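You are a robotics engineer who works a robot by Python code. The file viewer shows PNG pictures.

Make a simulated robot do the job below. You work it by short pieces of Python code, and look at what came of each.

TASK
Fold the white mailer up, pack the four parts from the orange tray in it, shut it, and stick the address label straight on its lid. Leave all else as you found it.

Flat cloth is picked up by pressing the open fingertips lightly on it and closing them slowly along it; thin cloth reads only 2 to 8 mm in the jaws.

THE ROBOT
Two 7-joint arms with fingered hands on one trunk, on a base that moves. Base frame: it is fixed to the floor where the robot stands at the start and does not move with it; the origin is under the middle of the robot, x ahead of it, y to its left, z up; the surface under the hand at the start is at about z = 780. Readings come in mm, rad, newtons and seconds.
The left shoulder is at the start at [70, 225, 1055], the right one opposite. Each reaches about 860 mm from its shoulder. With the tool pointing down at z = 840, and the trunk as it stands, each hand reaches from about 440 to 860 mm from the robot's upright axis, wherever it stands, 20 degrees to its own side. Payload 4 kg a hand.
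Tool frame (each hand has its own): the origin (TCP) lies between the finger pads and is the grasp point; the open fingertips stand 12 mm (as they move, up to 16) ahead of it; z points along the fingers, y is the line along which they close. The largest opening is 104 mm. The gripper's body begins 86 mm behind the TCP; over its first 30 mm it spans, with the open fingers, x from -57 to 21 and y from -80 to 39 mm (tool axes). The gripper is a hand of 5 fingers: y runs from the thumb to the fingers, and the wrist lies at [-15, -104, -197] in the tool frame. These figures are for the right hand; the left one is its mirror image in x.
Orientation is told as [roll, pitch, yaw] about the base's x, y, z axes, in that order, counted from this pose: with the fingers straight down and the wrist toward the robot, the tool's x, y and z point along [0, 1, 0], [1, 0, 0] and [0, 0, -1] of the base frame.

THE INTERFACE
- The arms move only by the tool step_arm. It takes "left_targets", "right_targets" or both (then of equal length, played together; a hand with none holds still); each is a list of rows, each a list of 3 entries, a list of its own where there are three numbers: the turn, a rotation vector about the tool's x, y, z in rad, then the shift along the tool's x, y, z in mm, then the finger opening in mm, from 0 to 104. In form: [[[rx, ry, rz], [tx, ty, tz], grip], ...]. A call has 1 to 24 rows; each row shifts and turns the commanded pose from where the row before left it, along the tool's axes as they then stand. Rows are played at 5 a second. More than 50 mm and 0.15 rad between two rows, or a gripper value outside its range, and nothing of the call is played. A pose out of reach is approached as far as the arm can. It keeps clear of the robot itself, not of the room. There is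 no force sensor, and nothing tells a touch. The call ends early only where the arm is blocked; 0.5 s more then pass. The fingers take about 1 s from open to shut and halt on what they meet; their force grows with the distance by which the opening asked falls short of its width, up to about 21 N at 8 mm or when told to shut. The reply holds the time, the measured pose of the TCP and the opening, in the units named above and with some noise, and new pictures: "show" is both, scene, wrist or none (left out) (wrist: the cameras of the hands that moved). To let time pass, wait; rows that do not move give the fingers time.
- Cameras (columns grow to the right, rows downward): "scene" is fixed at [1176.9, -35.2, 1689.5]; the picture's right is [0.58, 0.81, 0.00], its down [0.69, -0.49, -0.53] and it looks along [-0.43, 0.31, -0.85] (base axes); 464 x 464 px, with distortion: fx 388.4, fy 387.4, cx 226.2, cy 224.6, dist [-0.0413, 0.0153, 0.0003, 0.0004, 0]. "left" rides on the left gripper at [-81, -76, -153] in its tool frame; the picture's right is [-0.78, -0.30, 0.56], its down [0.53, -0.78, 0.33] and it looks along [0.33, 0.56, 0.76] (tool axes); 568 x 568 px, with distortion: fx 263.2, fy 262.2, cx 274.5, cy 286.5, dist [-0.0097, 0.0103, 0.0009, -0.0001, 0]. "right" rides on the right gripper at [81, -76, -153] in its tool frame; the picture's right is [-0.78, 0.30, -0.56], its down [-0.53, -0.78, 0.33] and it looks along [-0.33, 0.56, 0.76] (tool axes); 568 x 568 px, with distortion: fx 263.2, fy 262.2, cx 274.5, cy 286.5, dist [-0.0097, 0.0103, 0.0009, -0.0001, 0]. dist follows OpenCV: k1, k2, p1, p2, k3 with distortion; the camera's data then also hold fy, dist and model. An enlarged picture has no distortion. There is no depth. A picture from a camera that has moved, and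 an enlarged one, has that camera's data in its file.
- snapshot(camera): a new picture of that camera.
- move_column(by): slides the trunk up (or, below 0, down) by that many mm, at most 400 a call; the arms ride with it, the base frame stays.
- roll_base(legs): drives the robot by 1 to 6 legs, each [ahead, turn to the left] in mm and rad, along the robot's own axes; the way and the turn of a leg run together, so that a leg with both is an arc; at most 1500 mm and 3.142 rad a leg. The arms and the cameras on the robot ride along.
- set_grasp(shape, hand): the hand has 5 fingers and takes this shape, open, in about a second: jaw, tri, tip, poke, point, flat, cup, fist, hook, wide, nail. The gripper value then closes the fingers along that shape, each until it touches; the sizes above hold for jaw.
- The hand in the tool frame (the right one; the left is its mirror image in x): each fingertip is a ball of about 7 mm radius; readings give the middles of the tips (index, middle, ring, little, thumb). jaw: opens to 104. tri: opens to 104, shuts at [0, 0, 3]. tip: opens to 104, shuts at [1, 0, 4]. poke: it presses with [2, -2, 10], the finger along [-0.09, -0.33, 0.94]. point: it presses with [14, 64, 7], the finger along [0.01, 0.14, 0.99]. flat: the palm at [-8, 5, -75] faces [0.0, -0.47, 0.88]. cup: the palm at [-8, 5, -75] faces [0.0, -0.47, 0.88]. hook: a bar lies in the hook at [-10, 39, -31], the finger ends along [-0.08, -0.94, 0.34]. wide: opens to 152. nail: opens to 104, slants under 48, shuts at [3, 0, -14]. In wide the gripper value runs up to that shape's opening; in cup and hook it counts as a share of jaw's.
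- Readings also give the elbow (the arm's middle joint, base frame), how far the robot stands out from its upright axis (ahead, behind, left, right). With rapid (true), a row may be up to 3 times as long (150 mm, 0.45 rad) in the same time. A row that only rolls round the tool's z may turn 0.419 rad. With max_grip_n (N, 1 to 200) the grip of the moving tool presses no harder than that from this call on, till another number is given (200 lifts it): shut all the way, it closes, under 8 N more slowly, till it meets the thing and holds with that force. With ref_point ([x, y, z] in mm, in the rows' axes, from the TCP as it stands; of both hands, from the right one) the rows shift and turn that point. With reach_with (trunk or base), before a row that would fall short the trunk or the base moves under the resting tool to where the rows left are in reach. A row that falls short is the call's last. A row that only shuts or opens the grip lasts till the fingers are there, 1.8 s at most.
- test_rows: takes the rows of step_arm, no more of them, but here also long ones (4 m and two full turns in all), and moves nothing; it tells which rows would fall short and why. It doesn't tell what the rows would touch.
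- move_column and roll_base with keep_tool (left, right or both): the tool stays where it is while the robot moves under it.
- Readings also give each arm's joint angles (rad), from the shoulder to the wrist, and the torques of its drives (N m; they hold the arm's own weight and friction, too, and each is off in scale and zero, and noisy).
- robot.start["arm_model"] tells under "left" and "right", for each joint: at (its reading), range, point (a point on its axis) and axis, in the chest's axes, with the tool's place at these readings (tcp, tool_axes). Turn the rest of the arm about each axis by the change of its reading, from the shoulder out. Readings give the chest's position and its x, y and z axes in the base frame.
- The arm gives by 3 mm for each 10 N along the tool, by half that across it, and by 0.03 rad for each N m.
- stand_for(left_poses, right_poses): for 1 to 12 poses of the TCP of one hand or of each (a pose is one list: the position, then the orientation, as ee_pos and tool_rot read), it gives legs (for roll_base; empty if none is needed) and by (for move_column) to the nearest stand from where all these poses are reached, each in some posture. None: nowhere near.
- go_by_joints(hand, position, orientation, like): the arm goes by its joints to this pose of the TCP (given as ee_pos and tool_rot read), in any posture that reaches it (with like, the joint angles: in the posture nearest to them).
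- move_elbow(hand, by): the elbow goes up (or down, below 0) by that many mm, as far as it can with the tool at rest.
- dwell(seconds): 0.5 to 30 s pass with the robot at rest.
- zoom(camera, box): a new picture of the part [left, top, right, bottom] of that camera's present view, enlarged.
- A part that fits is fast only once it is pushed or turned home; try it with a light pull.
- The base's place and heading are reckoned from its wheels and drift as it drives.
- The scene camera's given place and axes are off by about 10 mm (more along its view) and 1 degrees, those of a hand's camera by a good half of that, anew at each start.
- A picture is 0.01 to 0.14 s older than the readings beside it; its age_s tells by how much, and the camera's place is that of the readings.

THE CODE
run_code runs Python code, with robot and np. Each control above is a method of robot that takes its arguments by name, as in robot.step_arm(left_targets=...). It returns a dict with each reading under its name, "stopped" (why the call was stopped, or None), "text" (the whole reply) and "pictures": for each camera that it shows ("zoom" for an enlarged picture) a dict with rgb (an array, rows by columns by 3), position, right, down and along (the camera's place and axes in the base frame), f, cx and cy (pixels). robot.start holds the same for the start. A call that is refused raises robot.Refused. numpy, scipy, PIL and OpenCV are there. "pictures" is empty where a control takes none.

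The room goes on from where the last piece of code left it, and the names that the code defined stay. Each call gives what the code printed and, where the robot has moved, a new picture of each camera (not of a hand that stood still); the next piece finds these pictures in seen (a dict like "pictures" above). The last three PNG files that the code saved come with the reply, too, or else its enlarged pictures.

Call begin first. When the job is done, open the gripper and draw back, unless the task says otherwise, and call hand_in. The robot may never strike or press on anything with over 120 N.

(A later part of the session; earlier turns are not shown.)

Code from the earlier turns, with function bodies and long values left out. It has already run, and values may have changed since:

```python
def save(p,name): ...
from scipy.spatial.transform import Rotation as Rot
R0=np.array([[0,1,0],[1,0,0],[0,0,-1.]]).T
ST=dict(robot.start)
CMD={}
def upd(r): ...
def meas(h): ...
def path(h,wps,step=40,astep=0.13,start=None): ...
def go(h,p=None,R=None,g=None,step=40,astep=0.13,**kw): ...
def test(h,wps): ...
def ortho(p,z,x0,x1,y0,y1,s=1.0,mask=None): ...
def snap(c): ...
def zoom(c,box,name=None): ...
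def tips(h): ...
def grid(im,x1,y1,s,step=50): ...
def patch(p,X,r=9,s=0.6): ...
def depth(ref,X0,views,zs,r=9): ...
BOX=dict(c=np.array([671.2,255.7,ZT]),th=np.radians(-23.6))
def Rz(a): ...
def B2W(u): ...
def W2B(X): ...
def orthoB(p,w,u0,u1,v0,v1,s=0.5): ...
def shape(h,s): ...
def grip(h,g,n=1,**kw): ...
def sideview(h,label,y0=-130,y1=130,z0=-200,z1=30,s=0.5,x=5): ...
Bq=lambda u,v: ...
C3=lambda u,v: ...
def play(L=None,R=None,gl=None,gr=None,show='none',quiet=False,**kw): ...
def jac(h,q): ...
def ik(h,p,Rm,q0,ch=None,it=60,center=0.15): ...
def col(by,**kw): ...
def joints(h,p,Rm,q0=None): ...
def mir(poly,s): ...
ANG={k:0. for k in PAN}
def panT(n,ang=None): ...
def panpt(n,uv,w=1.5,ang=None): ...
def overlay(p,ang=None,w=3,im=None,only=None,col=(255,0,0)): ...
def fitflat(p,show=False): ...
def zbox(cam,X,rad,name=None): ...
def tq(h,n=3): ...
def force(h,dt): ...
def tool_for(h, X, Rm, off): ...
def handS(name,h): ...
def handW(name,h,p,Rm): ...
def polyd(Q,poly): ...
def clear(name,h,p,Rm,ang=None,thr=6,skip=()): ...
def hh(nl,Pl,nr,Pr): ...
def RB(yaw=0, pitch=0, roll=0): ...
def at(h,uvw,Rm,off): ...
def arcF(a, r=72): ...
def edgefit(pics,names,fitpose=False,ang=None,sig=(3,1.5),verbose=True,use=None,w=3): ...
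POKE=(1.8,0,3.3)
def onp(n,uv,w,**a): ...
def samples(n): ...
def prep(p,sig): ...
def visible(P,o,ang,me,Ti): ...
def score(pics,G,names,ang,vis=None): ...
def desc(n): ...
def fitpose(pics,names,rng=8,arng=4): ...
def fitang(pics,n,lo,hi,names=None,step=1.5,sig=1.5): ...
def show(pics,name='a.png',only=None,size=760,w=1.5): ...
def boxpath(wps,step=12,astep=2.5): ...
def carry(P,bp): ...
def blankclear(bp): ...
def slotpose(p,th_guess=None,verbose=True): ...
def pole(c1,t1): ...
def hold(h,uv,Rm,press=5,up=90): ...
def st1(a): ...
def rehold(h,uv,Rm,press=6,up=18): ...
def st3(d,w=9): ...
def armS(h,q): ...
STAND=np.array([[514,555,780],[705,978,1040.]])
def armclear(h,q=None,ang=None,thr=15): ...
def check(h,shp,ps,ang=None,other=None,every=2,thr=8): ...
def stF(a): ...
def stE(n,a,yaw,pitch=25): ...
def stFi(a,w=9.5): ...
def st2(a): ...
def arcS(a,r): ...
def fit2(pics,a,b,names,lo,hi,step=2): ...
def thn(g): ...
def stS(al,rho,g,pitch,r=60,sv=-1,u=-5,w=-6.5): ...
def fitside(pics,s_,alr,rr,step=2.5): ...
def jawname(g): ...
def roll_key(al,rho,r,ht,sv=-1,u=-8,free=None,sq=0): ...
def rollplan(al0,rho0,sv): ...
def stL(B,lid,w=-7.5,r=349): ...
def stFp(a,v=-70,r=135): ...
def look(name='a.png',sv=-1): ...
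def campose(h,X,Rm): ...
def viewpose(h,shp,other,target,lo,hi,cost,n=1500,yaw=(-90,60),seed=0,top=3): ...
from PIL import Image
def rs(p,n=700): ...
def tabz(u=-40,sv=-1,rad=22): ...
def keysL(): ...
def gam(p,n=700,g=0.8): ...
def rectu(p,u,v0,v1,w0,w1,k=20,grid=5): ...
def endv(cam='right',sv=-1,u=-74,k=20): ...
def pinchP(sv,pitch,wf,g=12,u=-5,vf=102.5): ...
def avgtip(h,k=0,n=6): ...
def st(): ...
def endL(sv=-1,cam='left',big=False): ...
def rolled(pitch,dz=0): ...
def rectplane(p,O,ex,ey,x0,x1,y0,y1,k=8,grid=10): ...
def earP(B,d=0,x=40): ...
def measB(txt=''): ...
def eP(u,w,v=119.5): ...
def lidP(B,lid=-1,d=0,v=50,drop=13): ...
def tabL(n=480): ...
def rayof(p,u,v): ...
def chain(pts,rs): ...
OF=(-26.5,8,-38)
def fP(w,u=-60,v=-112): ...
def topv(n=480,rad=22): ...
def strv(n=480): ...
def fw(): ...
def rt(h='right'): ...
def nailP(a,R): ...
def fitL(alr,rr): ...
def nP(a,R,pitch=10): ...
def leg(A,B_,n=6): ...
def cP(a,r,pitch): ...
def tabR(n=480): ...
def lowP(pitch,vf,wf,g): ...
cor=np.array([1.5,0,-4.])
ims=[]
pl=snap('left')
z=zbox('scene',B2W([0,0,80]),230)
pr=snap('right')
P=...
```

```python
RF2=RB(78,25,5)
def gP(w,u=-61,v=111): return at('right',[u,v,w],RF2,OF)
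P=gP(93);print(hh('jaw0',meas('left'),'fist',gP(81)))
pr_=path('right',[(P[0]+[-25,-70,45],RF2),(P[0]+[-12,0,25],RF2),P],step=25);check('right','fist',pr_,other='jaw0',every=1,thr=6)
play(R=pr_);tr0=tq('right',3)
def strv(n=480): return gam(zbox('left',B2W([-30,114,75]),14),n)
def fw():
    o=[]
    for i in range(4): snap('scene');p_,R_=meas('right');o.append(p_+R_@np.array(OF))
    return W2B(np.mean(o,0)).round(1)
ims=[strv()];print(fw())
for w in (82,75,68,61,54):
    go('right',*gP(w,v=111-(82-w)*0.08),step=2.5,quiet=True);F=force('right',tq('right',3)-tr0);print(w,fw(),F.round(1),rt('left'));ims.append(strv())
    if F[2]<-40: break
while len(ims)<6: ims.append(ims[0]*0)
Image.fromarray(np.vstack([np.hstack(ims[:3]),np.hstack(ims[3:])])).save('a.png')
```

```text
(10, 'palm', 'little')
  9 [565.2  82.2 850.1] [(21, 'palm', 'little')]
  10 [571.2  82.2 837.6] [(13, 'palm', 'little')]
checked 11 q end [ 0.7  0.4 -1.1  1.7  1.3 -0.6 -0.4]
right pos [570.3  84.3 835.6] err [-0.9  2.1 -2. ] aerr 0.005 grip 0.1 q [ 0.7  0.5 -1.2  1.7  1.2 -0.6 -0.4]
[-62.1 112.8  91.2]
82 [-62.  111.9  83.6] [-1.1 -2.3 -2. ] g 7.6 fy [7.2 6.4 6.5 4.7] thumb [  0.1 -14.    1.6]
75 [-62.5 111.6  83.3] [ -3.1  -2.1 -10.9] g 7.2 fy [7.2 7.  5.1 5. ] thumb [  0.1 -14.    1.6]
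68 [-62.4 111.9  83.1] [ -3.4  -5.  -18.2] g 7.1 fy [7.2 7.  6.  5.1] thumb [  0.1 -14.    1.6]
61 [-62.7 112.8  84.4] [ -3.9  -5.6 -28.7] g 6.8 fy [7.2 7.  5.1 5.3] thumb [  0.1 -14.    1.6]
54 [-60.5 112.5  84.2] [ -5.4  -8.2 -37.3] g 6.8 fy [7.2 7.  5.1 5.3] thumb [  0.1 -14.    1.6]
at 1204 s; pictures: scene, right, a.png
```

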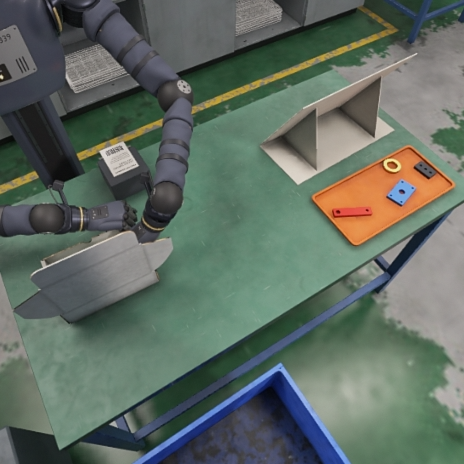

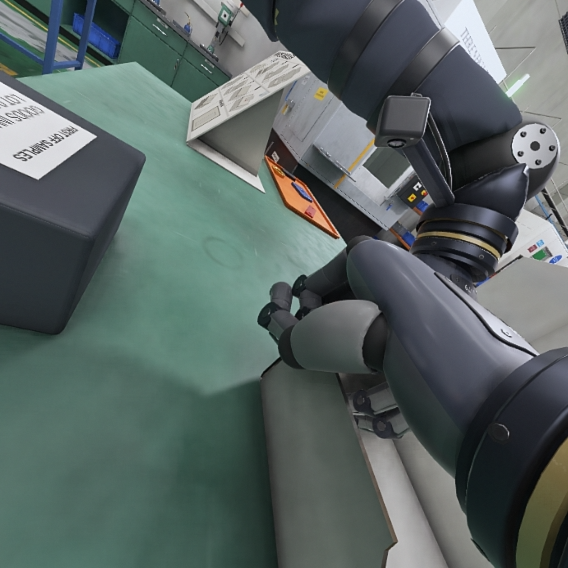

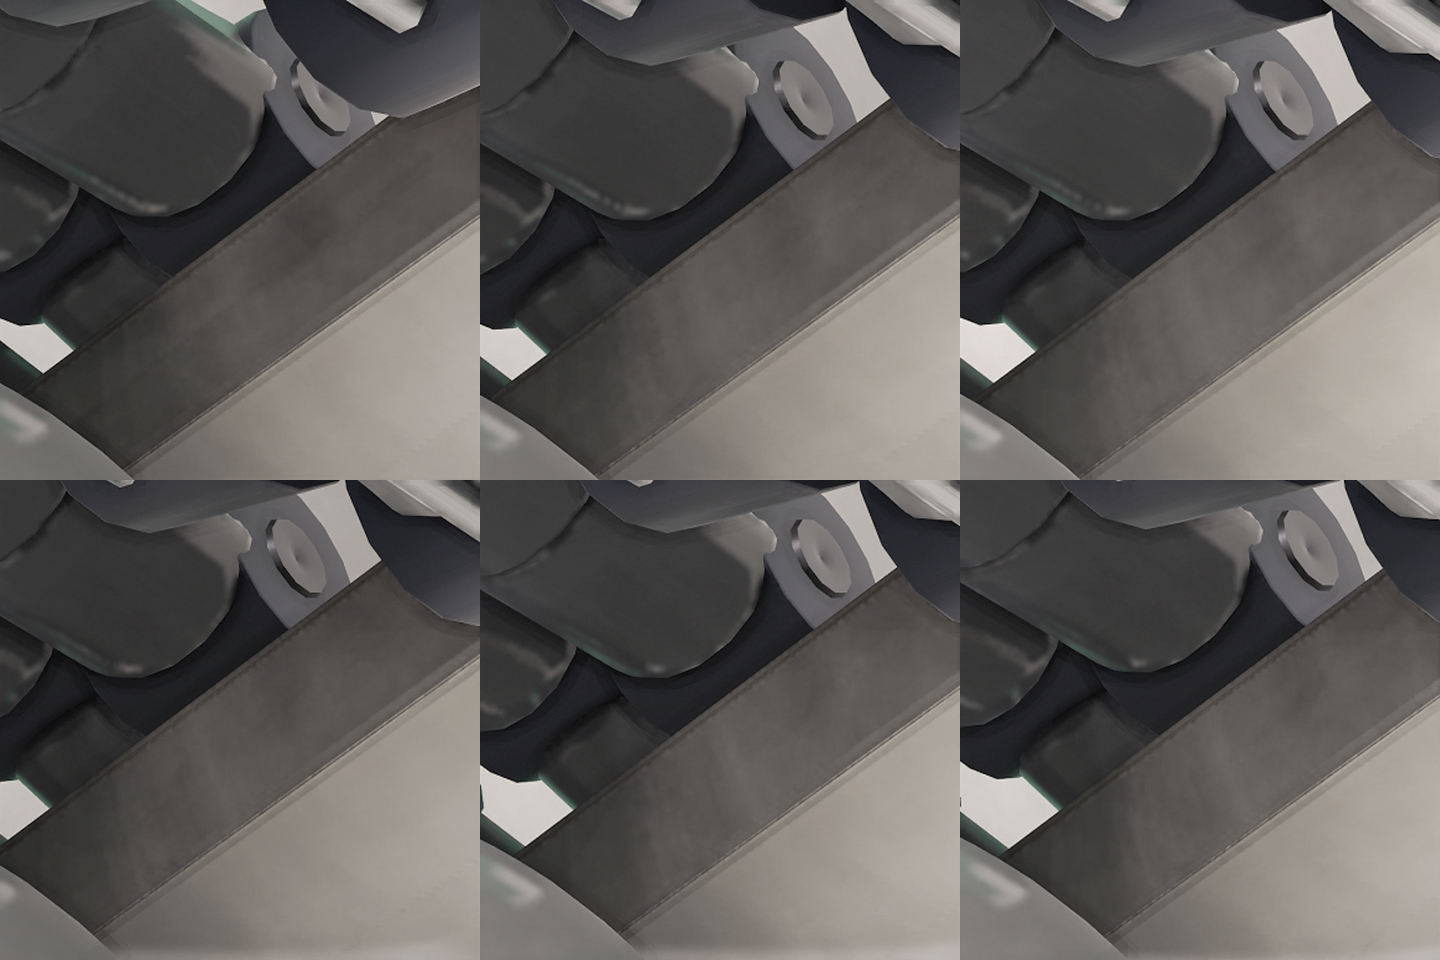

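```python
go('right',*gP(80,v=111),step=4,quiet=True)
dv=Rz(BOX['th'])@[0,1,0]
go('right',*gP(76,v=113),step=3,quiet=True)
go('left',CMD['left'][0]+dv*4,step=1.5,quiet=True);print(rt('left'))
ims=[strv()]
for w,v in ((70,116),(63,117),(57,118),(52,119),(48,119.5)):
    go('right',*gP(w,v=v),step=2.5,quiet=True);F=force('right',tq('right',3)-tr0);X=fw();print(w,X,F.round(1),rt('left'));ims.append(strv())
    if F[2]<-44: break
while len(ims)<6: ims.append(ims[0]*0)
Image.fromarray(np.vstack([np.hstack(ims[:3]),np.hstack(ims[3:])])).save('a.png')
```

```text
g 5.4 fy [7.9 7.  5.1 5.3] thumb [  0.3 -12.5   3.2]
70 [-62.6 116.7  83.1] [ -2.    1.5 -17.3] g 7.1 fy [7.4 6.6 5.1 5.3] thumb [ -0.4 -13.1   1.5]
63 [-61.5 118.1  82.4] [ -3.7  -1.2 -26.4] g 5.5 fy [7.4 6.8 4.9 5.3] thumb [  1.5 -13.7   2.4]
57 [-61.4 120.   82.8] [ -2.8  -2.6 -32.9] g 4.0 fy [7.4 6.8 4.9 5.3] thumb [  1.5 -13.7   2.4]
52 [-62.  122.2  82.1] [ -4.5  -6.  -39.5] g 4.3 fy [7.4 6.8 4.9 5.3] thumb [  0.9 -14.5   3.2]
48 [-62.3 121.5  81.6] [ -6.2  -5.4 -43.5] g 4.4 fy [7.4 6.8 6.  5.3] thumb [  0.7 -14.1   3. ]
at 1220 s; pictures: scene, right, left, a.png
```

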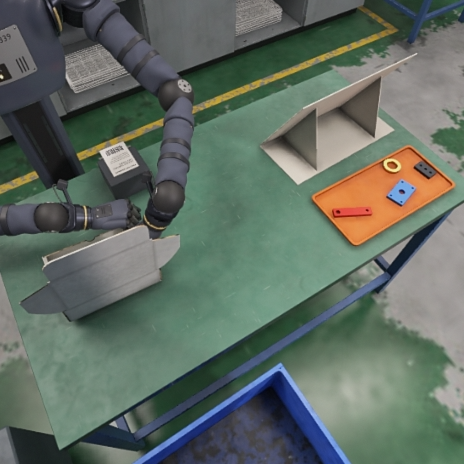

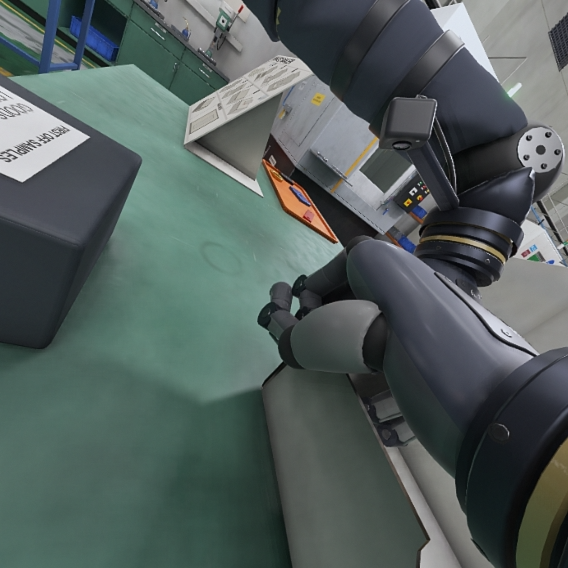

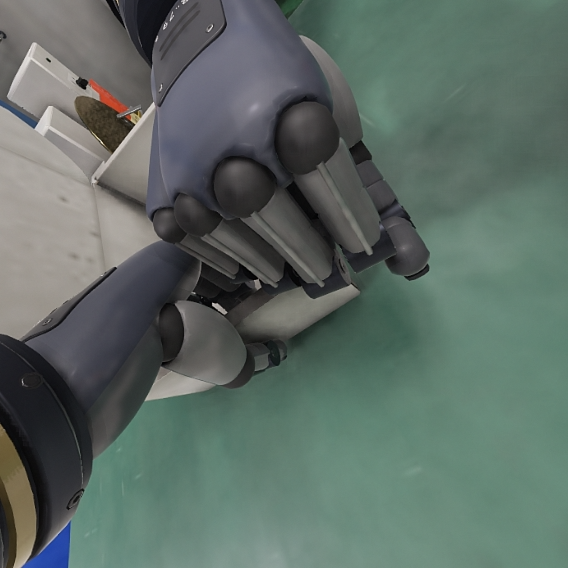

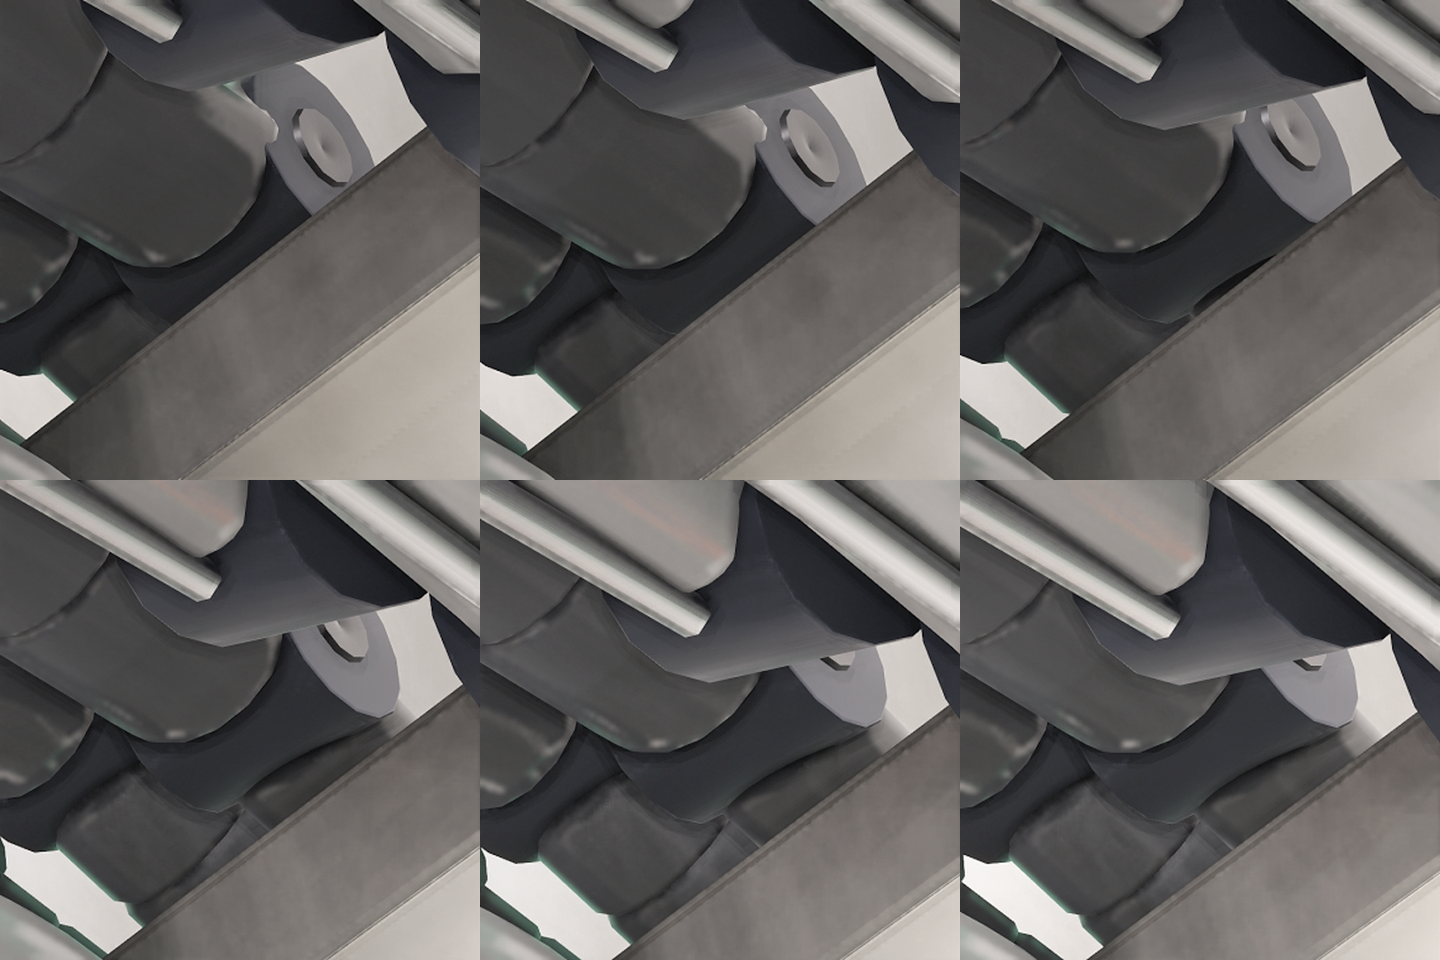

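```python
for w,v in ((56,116),(66,113),(76,111),(84,111),(92,111)):
    go('right',*gP(w,v=v),step=2.5,quiet=True)
go('left',CMD['left'][0]-dv*2,step=1.5,quiet=True);print(rt('left'),fw())
P=gP(93);play(R=path('right',[(P[0]+[-12,0,25],RF2),(P[0]+[-25,-70,45],RF2)],step=25),quiet=True)
pl=snap('left');z=zbox('scene',B2W([0,0,80]),230);pr=snap('right')
fitpose([z,pl,pr],['base','oR','sR','F','B','lid','dR','dL','oL'],rng=3,arng=1.2)
Image.fromarray(np.hstack([gam(zbox('left',B2W([-70,116,75]),16),700),gam(zbox('right',B2W([-60,112,60]),40),700)])).save('a.png')
```

```text
g 5.4 fy [7.4 6.8 5.4 5.3] thumb [ -0.2 -14.1   3. ] [-62.3 112.2  92. ]
pose [651.4 -48.3 780. ] -4.41 score 151
at 1228 s; pictures: scene, right, a.png
```

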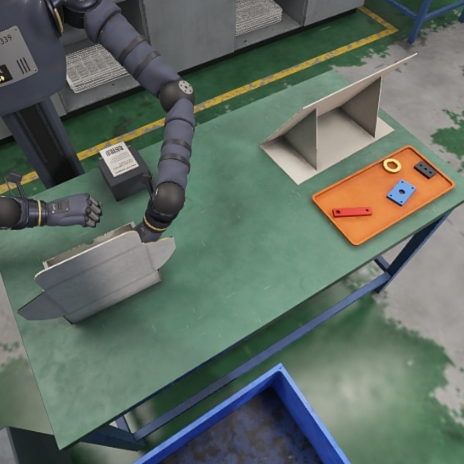

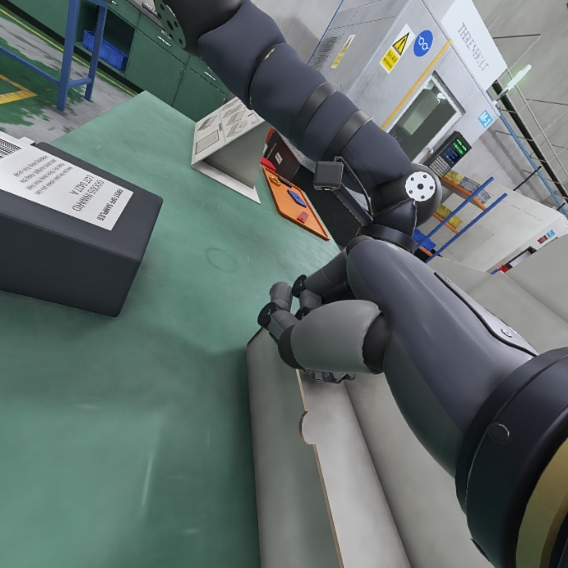

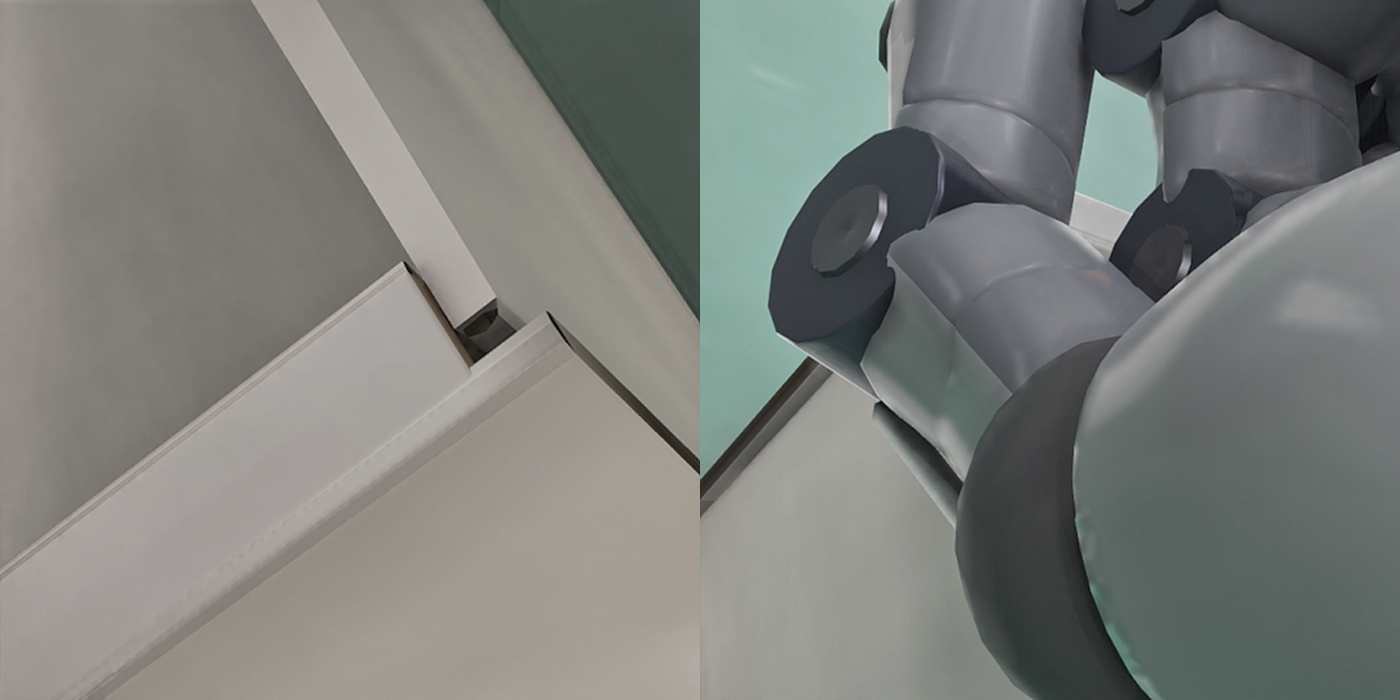

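```python
shape('right','poke')
out=viewpose('right','poke','jaw0',[-76,114,72],[-260,92,85],[-170,125,150],lambda cb:0.7*abs(cb[1]-110)+0.4*(cb[2]-85)+0.1*(-cb[0]-170),n=3000,yaw=(10,90),top=4)
for P in out: print(clear('poke','right',*P,thr=15),hh('jaw0',CMD['left'],'poke',P))
```

```text
26.2 [-179.4  112.8  143.3] [638.  -19.4 882. ] [-0.62, -0.4, 0.44]
[] (25, 'palm', 'index')
at 1230 s; pictures: scene
```

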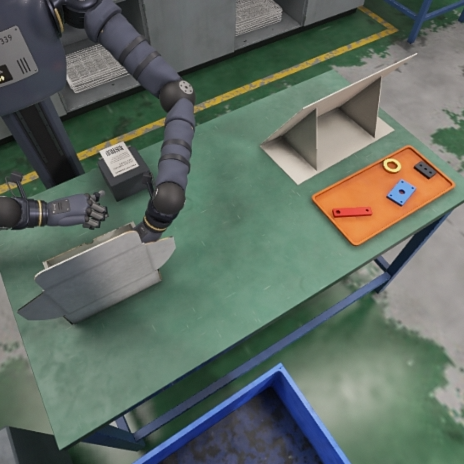

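```python
PH=at('right',[0,-42,30],RB(75,5),POKE)
pr_=path('right',[(PH[0]+[0,0,95],PH[1]),PH],step=30);check('right','poke',pr_,other='jaw0',every=1)
play(R=pr_,quiet=True)
pl=snap('left');z=zbox('scene',B2W([0,0,80]),230);pr=snap('right')
ANG['F']=90.5;fitpose([z,pl,pr],['base','oR','sR','F','B','lid','dR','dL','oL'],rng=3,arng=1.2)
fitang([z,pr,pl],'F',82,95,names=['F'],step=0.25);fitang([z,pr,pl],'B',82,95,names=['B','lid','tuck','dL','dR'],step=0.25)
show([pr,z],name='b.png')
Image.fromarray(np.hstack([gam(zbox('right',B2W([-35,110,4]),25),700),gam(zbox('right',B2W([-70,112,72]),20),700)])).save('a.png')
```

```text
checked 9 q end [ 0.8  0.6 -1.1  1.5  1.4 -0.9 -0.7]
pose [653.4 -46.7 780. ] -4.87 score 227
F 90 (score 89, next 44 at 82)
B 88 (score 132, next 0 at 0)
at 1232 s; pictures: scene, right, b.png, a.png
```

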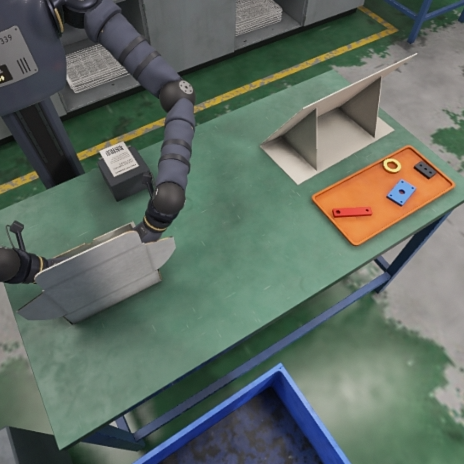

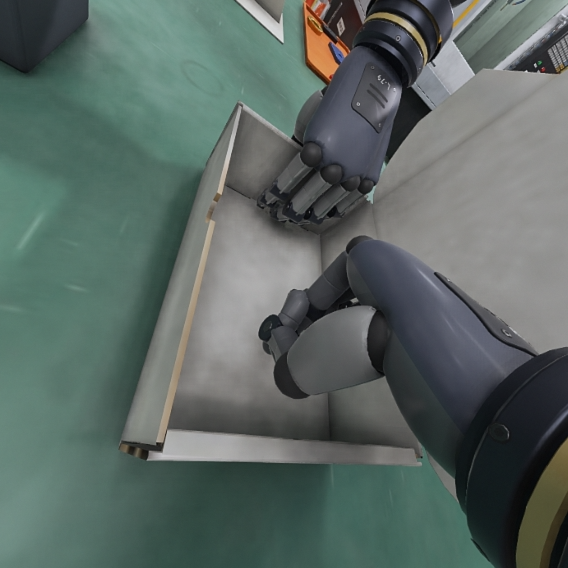

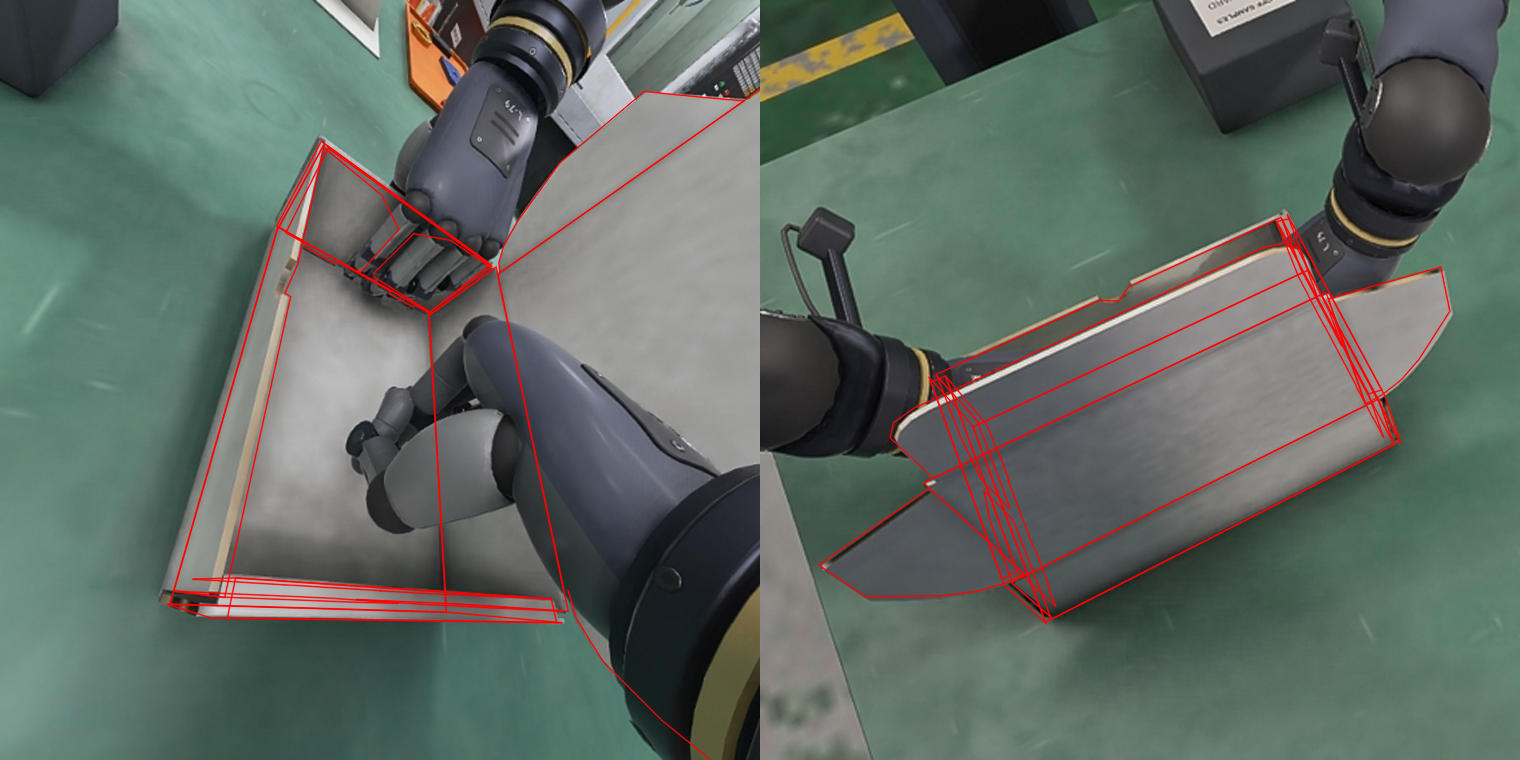

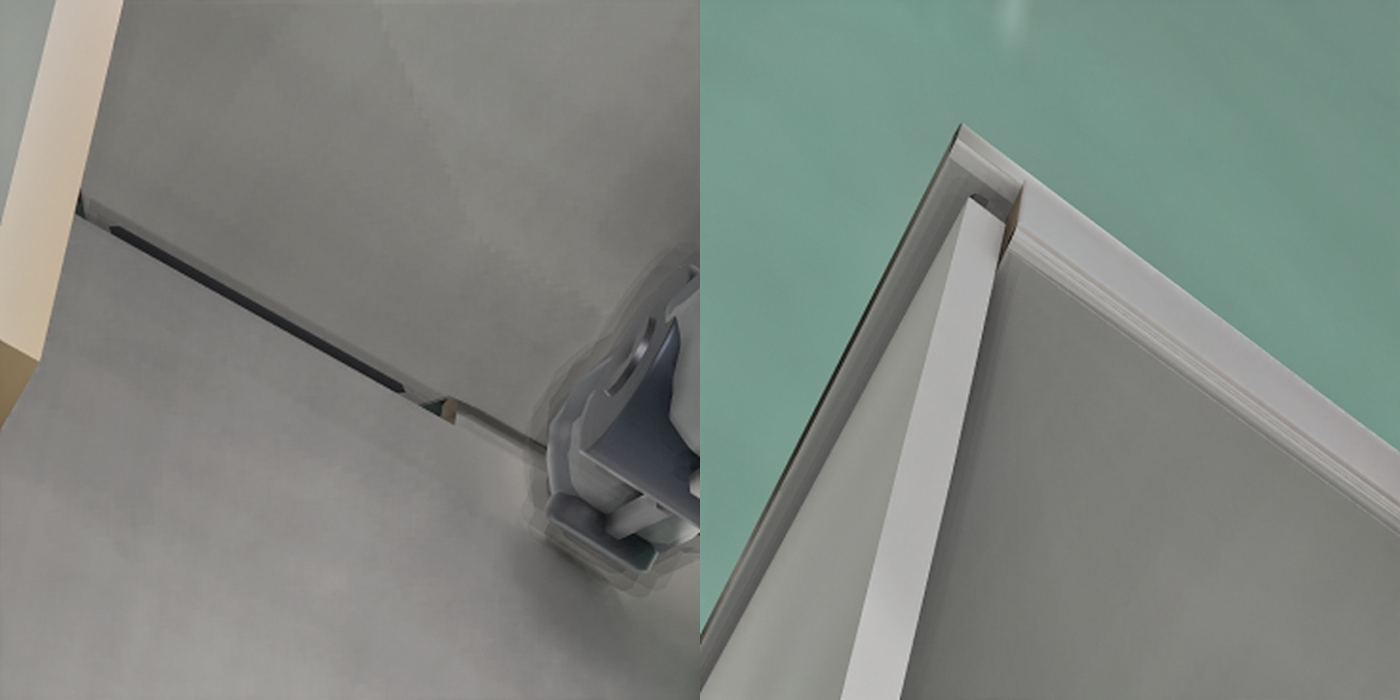

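```python
play(L=[CMD['left']]*4,gl=[14,22,34,50],quiet=True,max_grip_n=200)
go('left',CMD['left'][0]+[0,0,90],step=15,quiet=True)
go('left',CMD['left'][0]+[-20,60,20],quiet=True)
Image.fromarray(np.hstack([gam(zbox('right',B2W([-35,110,4]),25),560),gam(zbox('right',B2W([40,110,4]),25),560),gam(zbox('right',B2W([-70,112,72]),20),560)])).save('a.png')
```

```text
at 1238 s; pictures: scene, left, a.png
```

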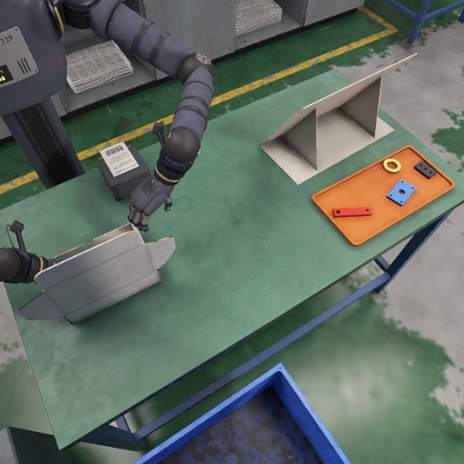

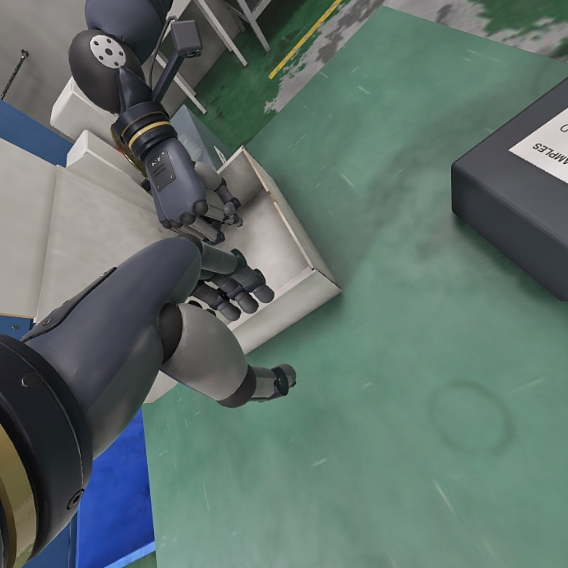

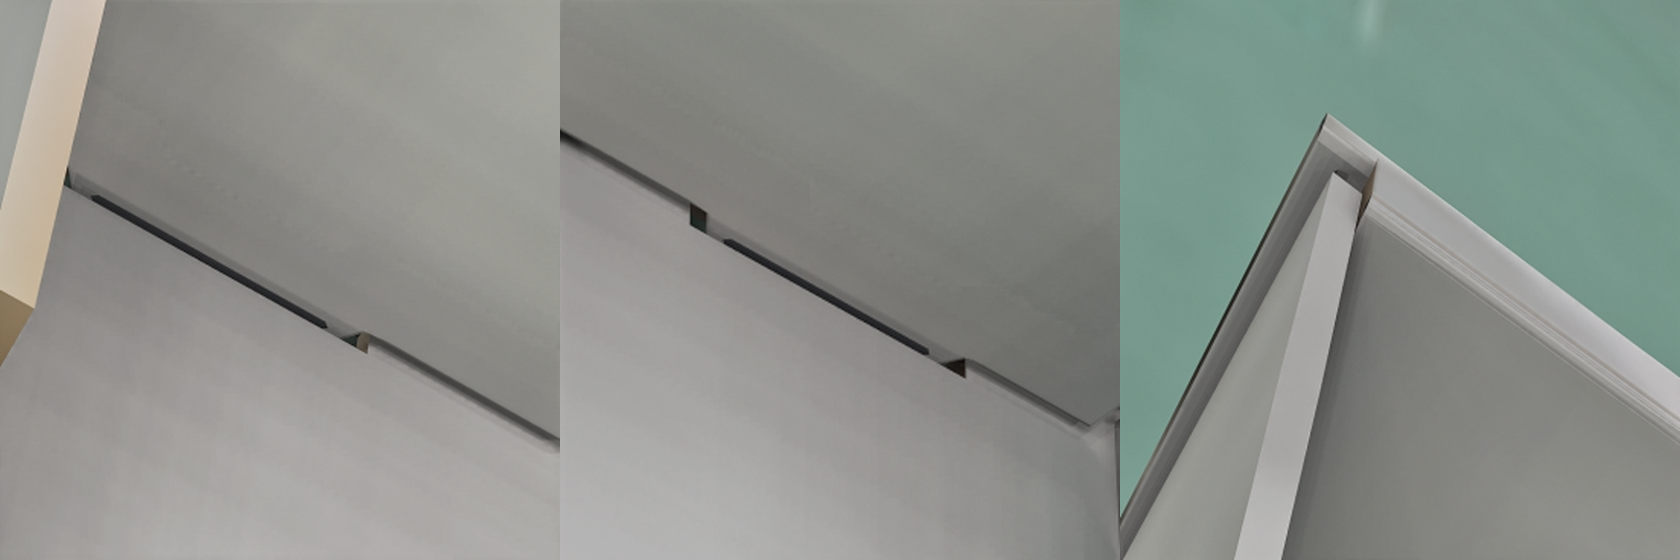

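```python
shape('left','fist')
RF=RB(-80,25,-5)
def fP(w,u=-58,v=112): return at('left',[u,v,w],RF,OF)
P=fP(92);print(clear('fist','left',*fP(83),thr=4),hh('fist',P,'poke',CMD['right']))
pl_=path('left',[(P[0]+[-12,0,30],RF),P],step=25);check('left','fist',pl_,other='poke',every=1,thr=6)
play(L=pl_);t0=tq('left',3)
def fw():
    o=[]
    for i in range(4): snap('scene');p_,R_=meas('left');o.append(p_+R_@(np.array(OF)*[-1,1,1]))
    return W2B(np.mean(o,0)).round(1)
def tb(): return gam(zbox('right',B2W([-25,110,4]),18),480)
ims=[tb()];print(fw())
for w in (79,71,63,56,50):
    go('left',*fP(w,v=112+(80-w)*0.06),step=2.5,quiet=True);F=force('left',tq('left',3)-t0)@Rz(BOX['th']);X=fw();print(w,X,F.round(1));ims.append(tb())
    if F[2]<-38 or X[1]>116: break
while len(ims)<6: ims.append(ims[0]*0)
Image.fromarray(np.vstack([np.hstack(ims[:3]),np.hstack(ims[3:])])).save('a.png')
```

```text
[('middle', 'F', -1), ('middle', 'eFL', 1), ('middle', 'oL', 1), ('middle', 'sL', -2), ('middle', 'iL', -2), ('ring', 'eFL', 2), ('ring', 'oL', 1), ('ring', 'sL', -2), ('ring', 'iL', -2), ('little', 'eFL', 3), ('little', 'oL', 2), ('little', 'sL', -2), ('little', 'iL', -2)] (114, 'middle', 'palm')
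checked 7 q end [ 0.6  0.6 -0.8  1.6  1.8 -1.  -1.1]
left pos [574.1  57.1 838.2] err [-2.2 -1.3  1.6] aerr 0.008 grip 95.9 q [ 0.5  0.6 -0.8  1.6  1.8 -1.  -1.1]
[-59.9 110.6  93.6]
79 [-59.5 109.6  85.8] [-1.2  1.6 -7.5]
71 [-60.3 110.4  84.7] [  1.6   2.4 -17.7]
63 [-58.9 109.9  83.4] [  2.1   0.5 -29.3]
56 [-58.9 110.   83.1] [  5.2  -0.8 -41.1]
at 1254 s; pictures: scene, right, left, a.png
```

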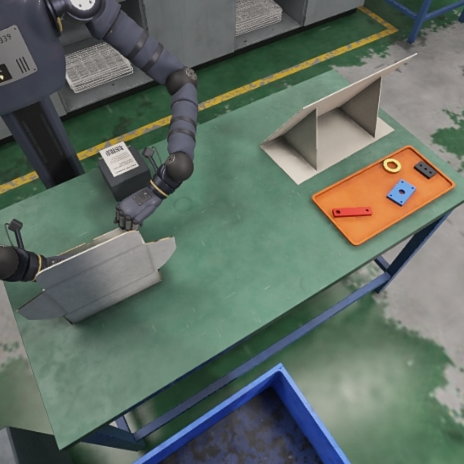

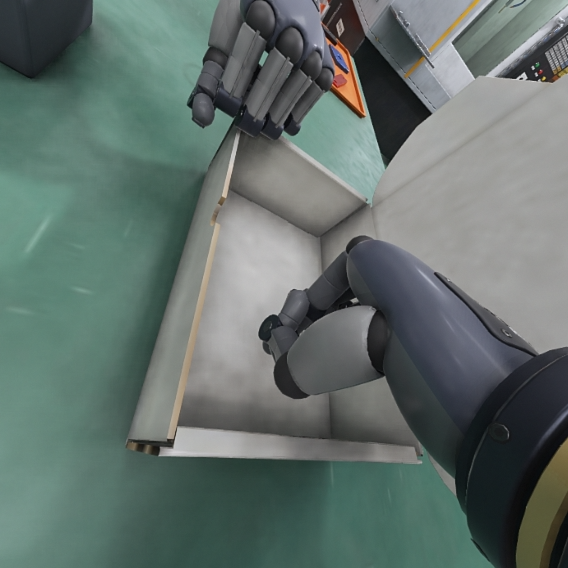

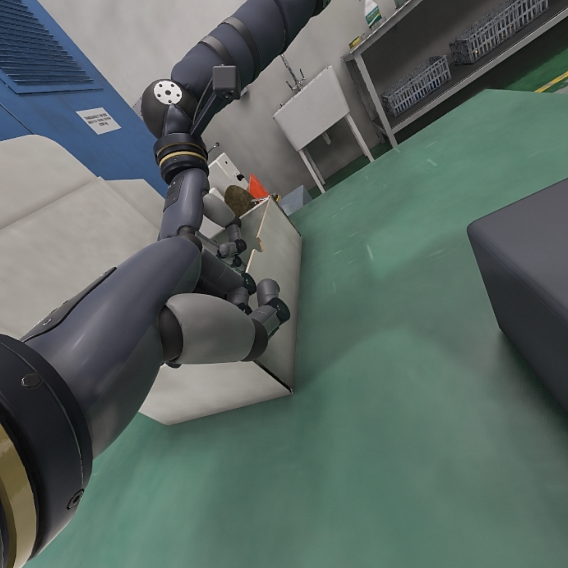

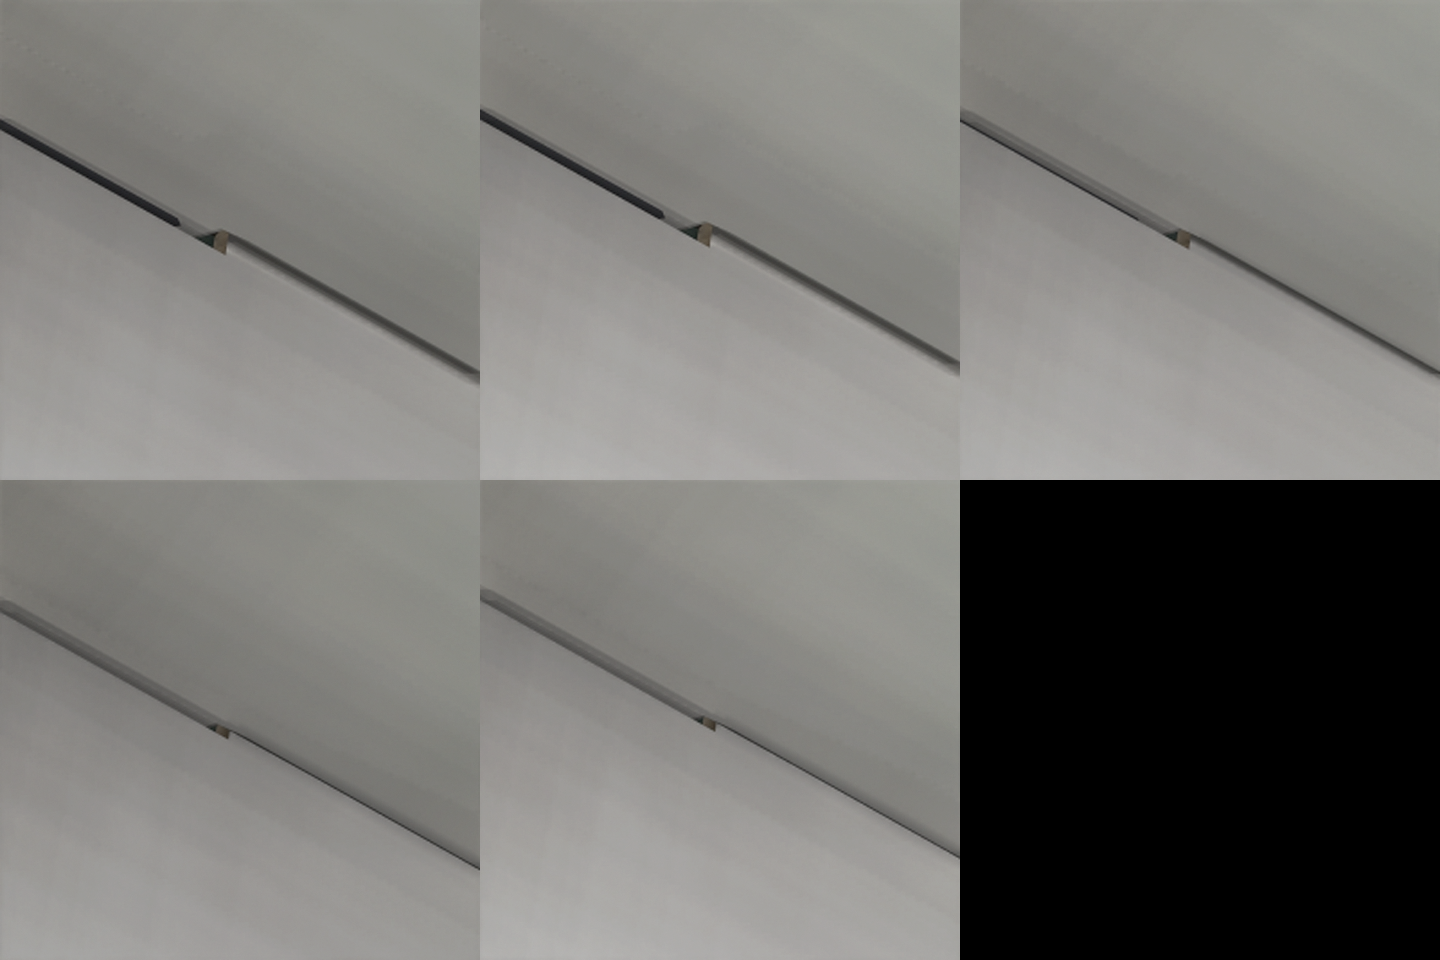

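```python
upd(robot.dwell(seconds=8))
go('left',*fP(78,v=112),step=3,quiet=True);go('left',*fP(95),step=4,quiet=True)
ims=[tb(),gam(zbox('right',B2W([40,110,4]),25),480)]
go('right',CMD['right'][0]+[-10,0,110],quiet=True);go('right',[560,-200,980],RB(20,5),quiet=True)
go('left',CMD['left'][0]+[0,0,50],quiet=True);shape('left','jaw');shape('right','jaw')
go('left',[610,30,940],RB(-45,-8),quiet=True)
pl=snap('left');z=zbox('scene',B2W([0,0,80]),230);pr=snap('right')
ANG.update(sL=90,iL=90);fitpose([z,pl,pr],['base','oR','sR','F','B','lid','dR','dL','oL'],rng=3,arng=1.2)
ims+=[gam(zbox('left',B2W([-35,-110,4]),25),480),gam(zbox('left',B2W([40,-110,4]),25),480)]
Image.fromarray(np.vstack([np.hstack(ims[:2]),np.hstack(ims[2:])])).save('a.png')
```

```text
pose [653.  -47.7 780. ] -4.84 score 255
at 1279 s; pictures: scene, right, left, a.png
```

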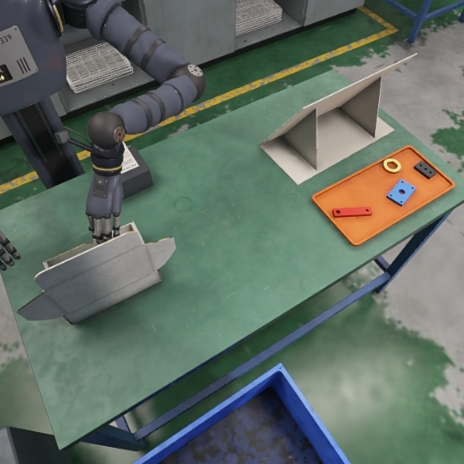

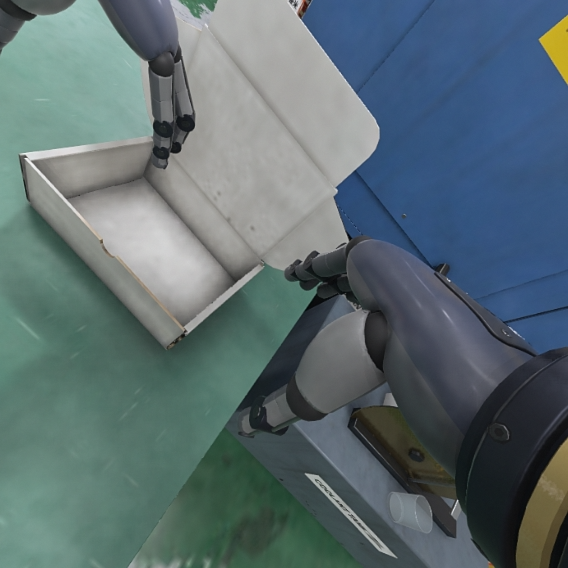

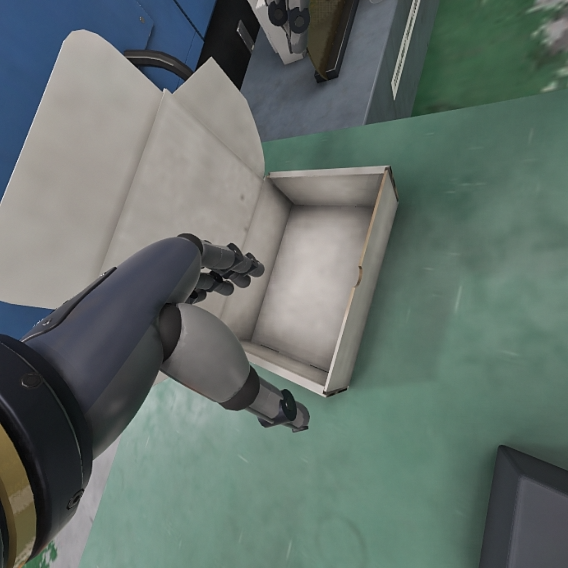

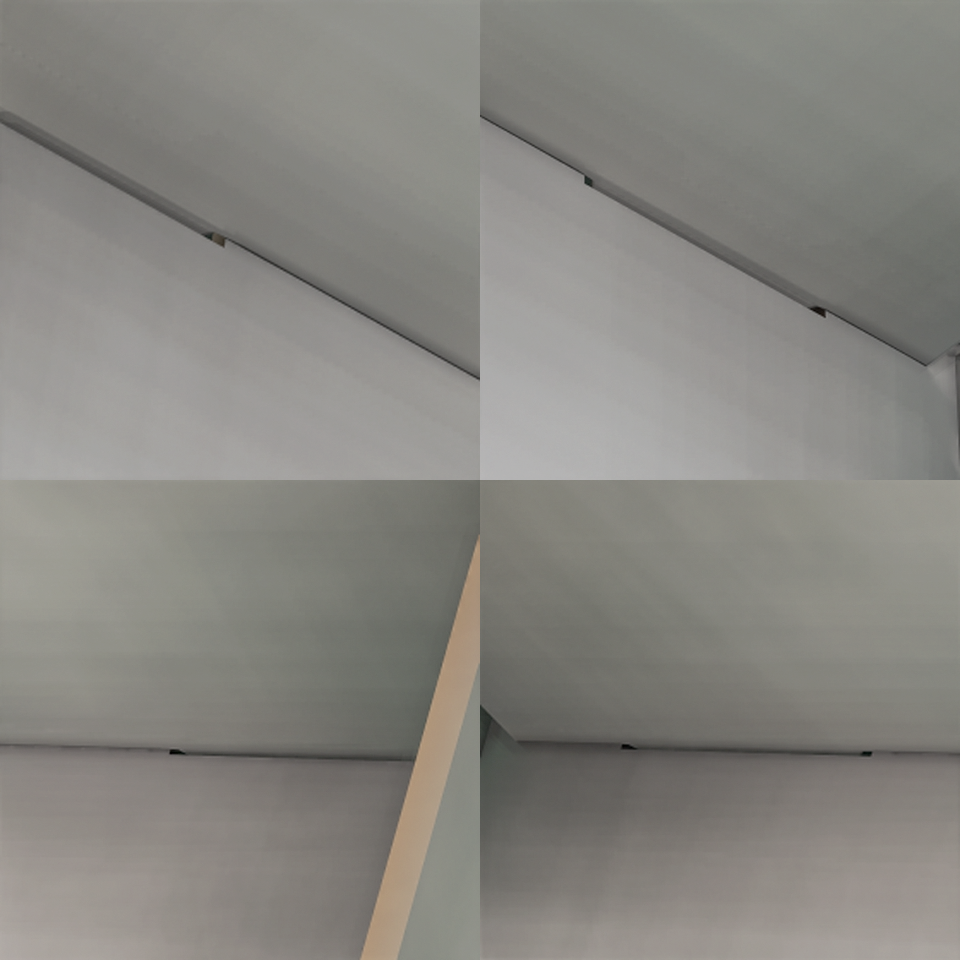

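```python
zt=zbox('scene',np.array([885,740,790.]),250)
im,m,_=ortho(zt,790,740,1040,500,980,0.5)
Image.fromarray(im.astype(np.uint8)).save('a.png');save(zt,'b.png');print(im.shape,STAND)
```

```text
(600, 960, 3) [[ 514.  555.  780.]
 [ 705.  978. 1040.]]
at 1281 s; pictures: a.png, b.png
```

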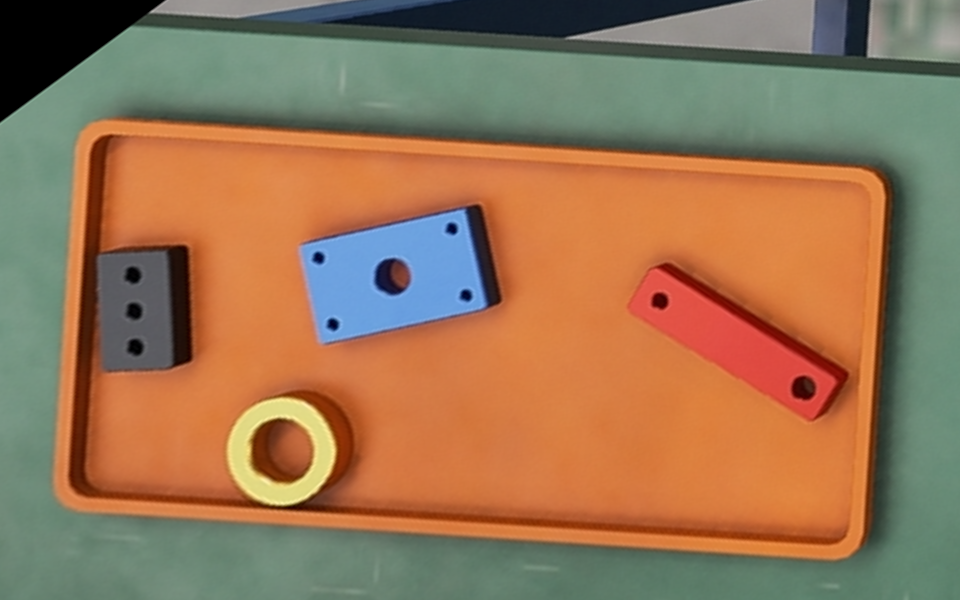

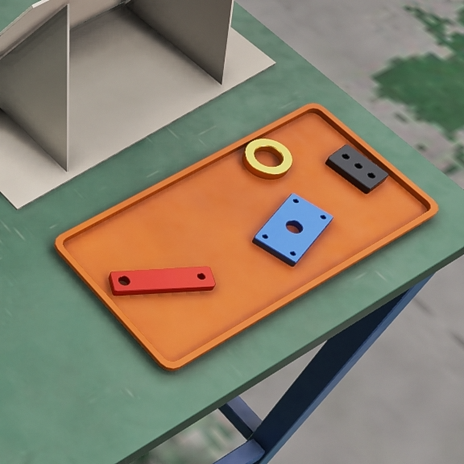

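```python
go('left',[520,250,1100],RB(0,10),quiet=True)
PICS=[snap('scene')]
for p,yaw,pitch in (([430,420,1250],70,25),([250,600,1250],115,25)):
    Rm=Rz(np.radians(yaw))@Rot.from_euler('y',-np.radians(pitch)).as_matrix()@R0
    q,e,mg,el=ik('left',np.array(p,float),Rm,ST['left_joint angles'],it=30);print(round(e,3),round(mg,2),q,el,armclear('left',q))
    print(test('left',[(p,Rm)])[:200])
```

```text
NOTE ['left hand out of reach, approached as far as the arm can: row 8 (row 8: joint 4 at its end (1 is at the shoulder); short by 18.0 mm and 0.052 rad)']
Traceback (most recent call last):
  File "code211", line 1, in <module>
    go('left',[520,250,1100],RB(0,10),quiet=True)
    ~~^^^^^^^^^^^^^^^^^^^^^^^^^^^^^^^^^^^^^^^^^^^
  File "code3", line 59, in go
    return play(L=ps,gl=g,**kw) if h=='left' else play(R=ps,gr=g,**kw)
           ~~~~^^^^^^^^^^^^^^^^
  File "code25", line 24, in play
    raise RuntimeError('move cut short: %s %s'%(r.get('stopped'),[(h,ST[h+'_ee_pos'],ST[h+'_tool_rot']) for h in P]))
RuntimeError: move cut short: None [('left', [525.6, 235.5, 1092.8], [0.004, -0.157, -0.134])]
at 1285 s; pictures: scene, left
```

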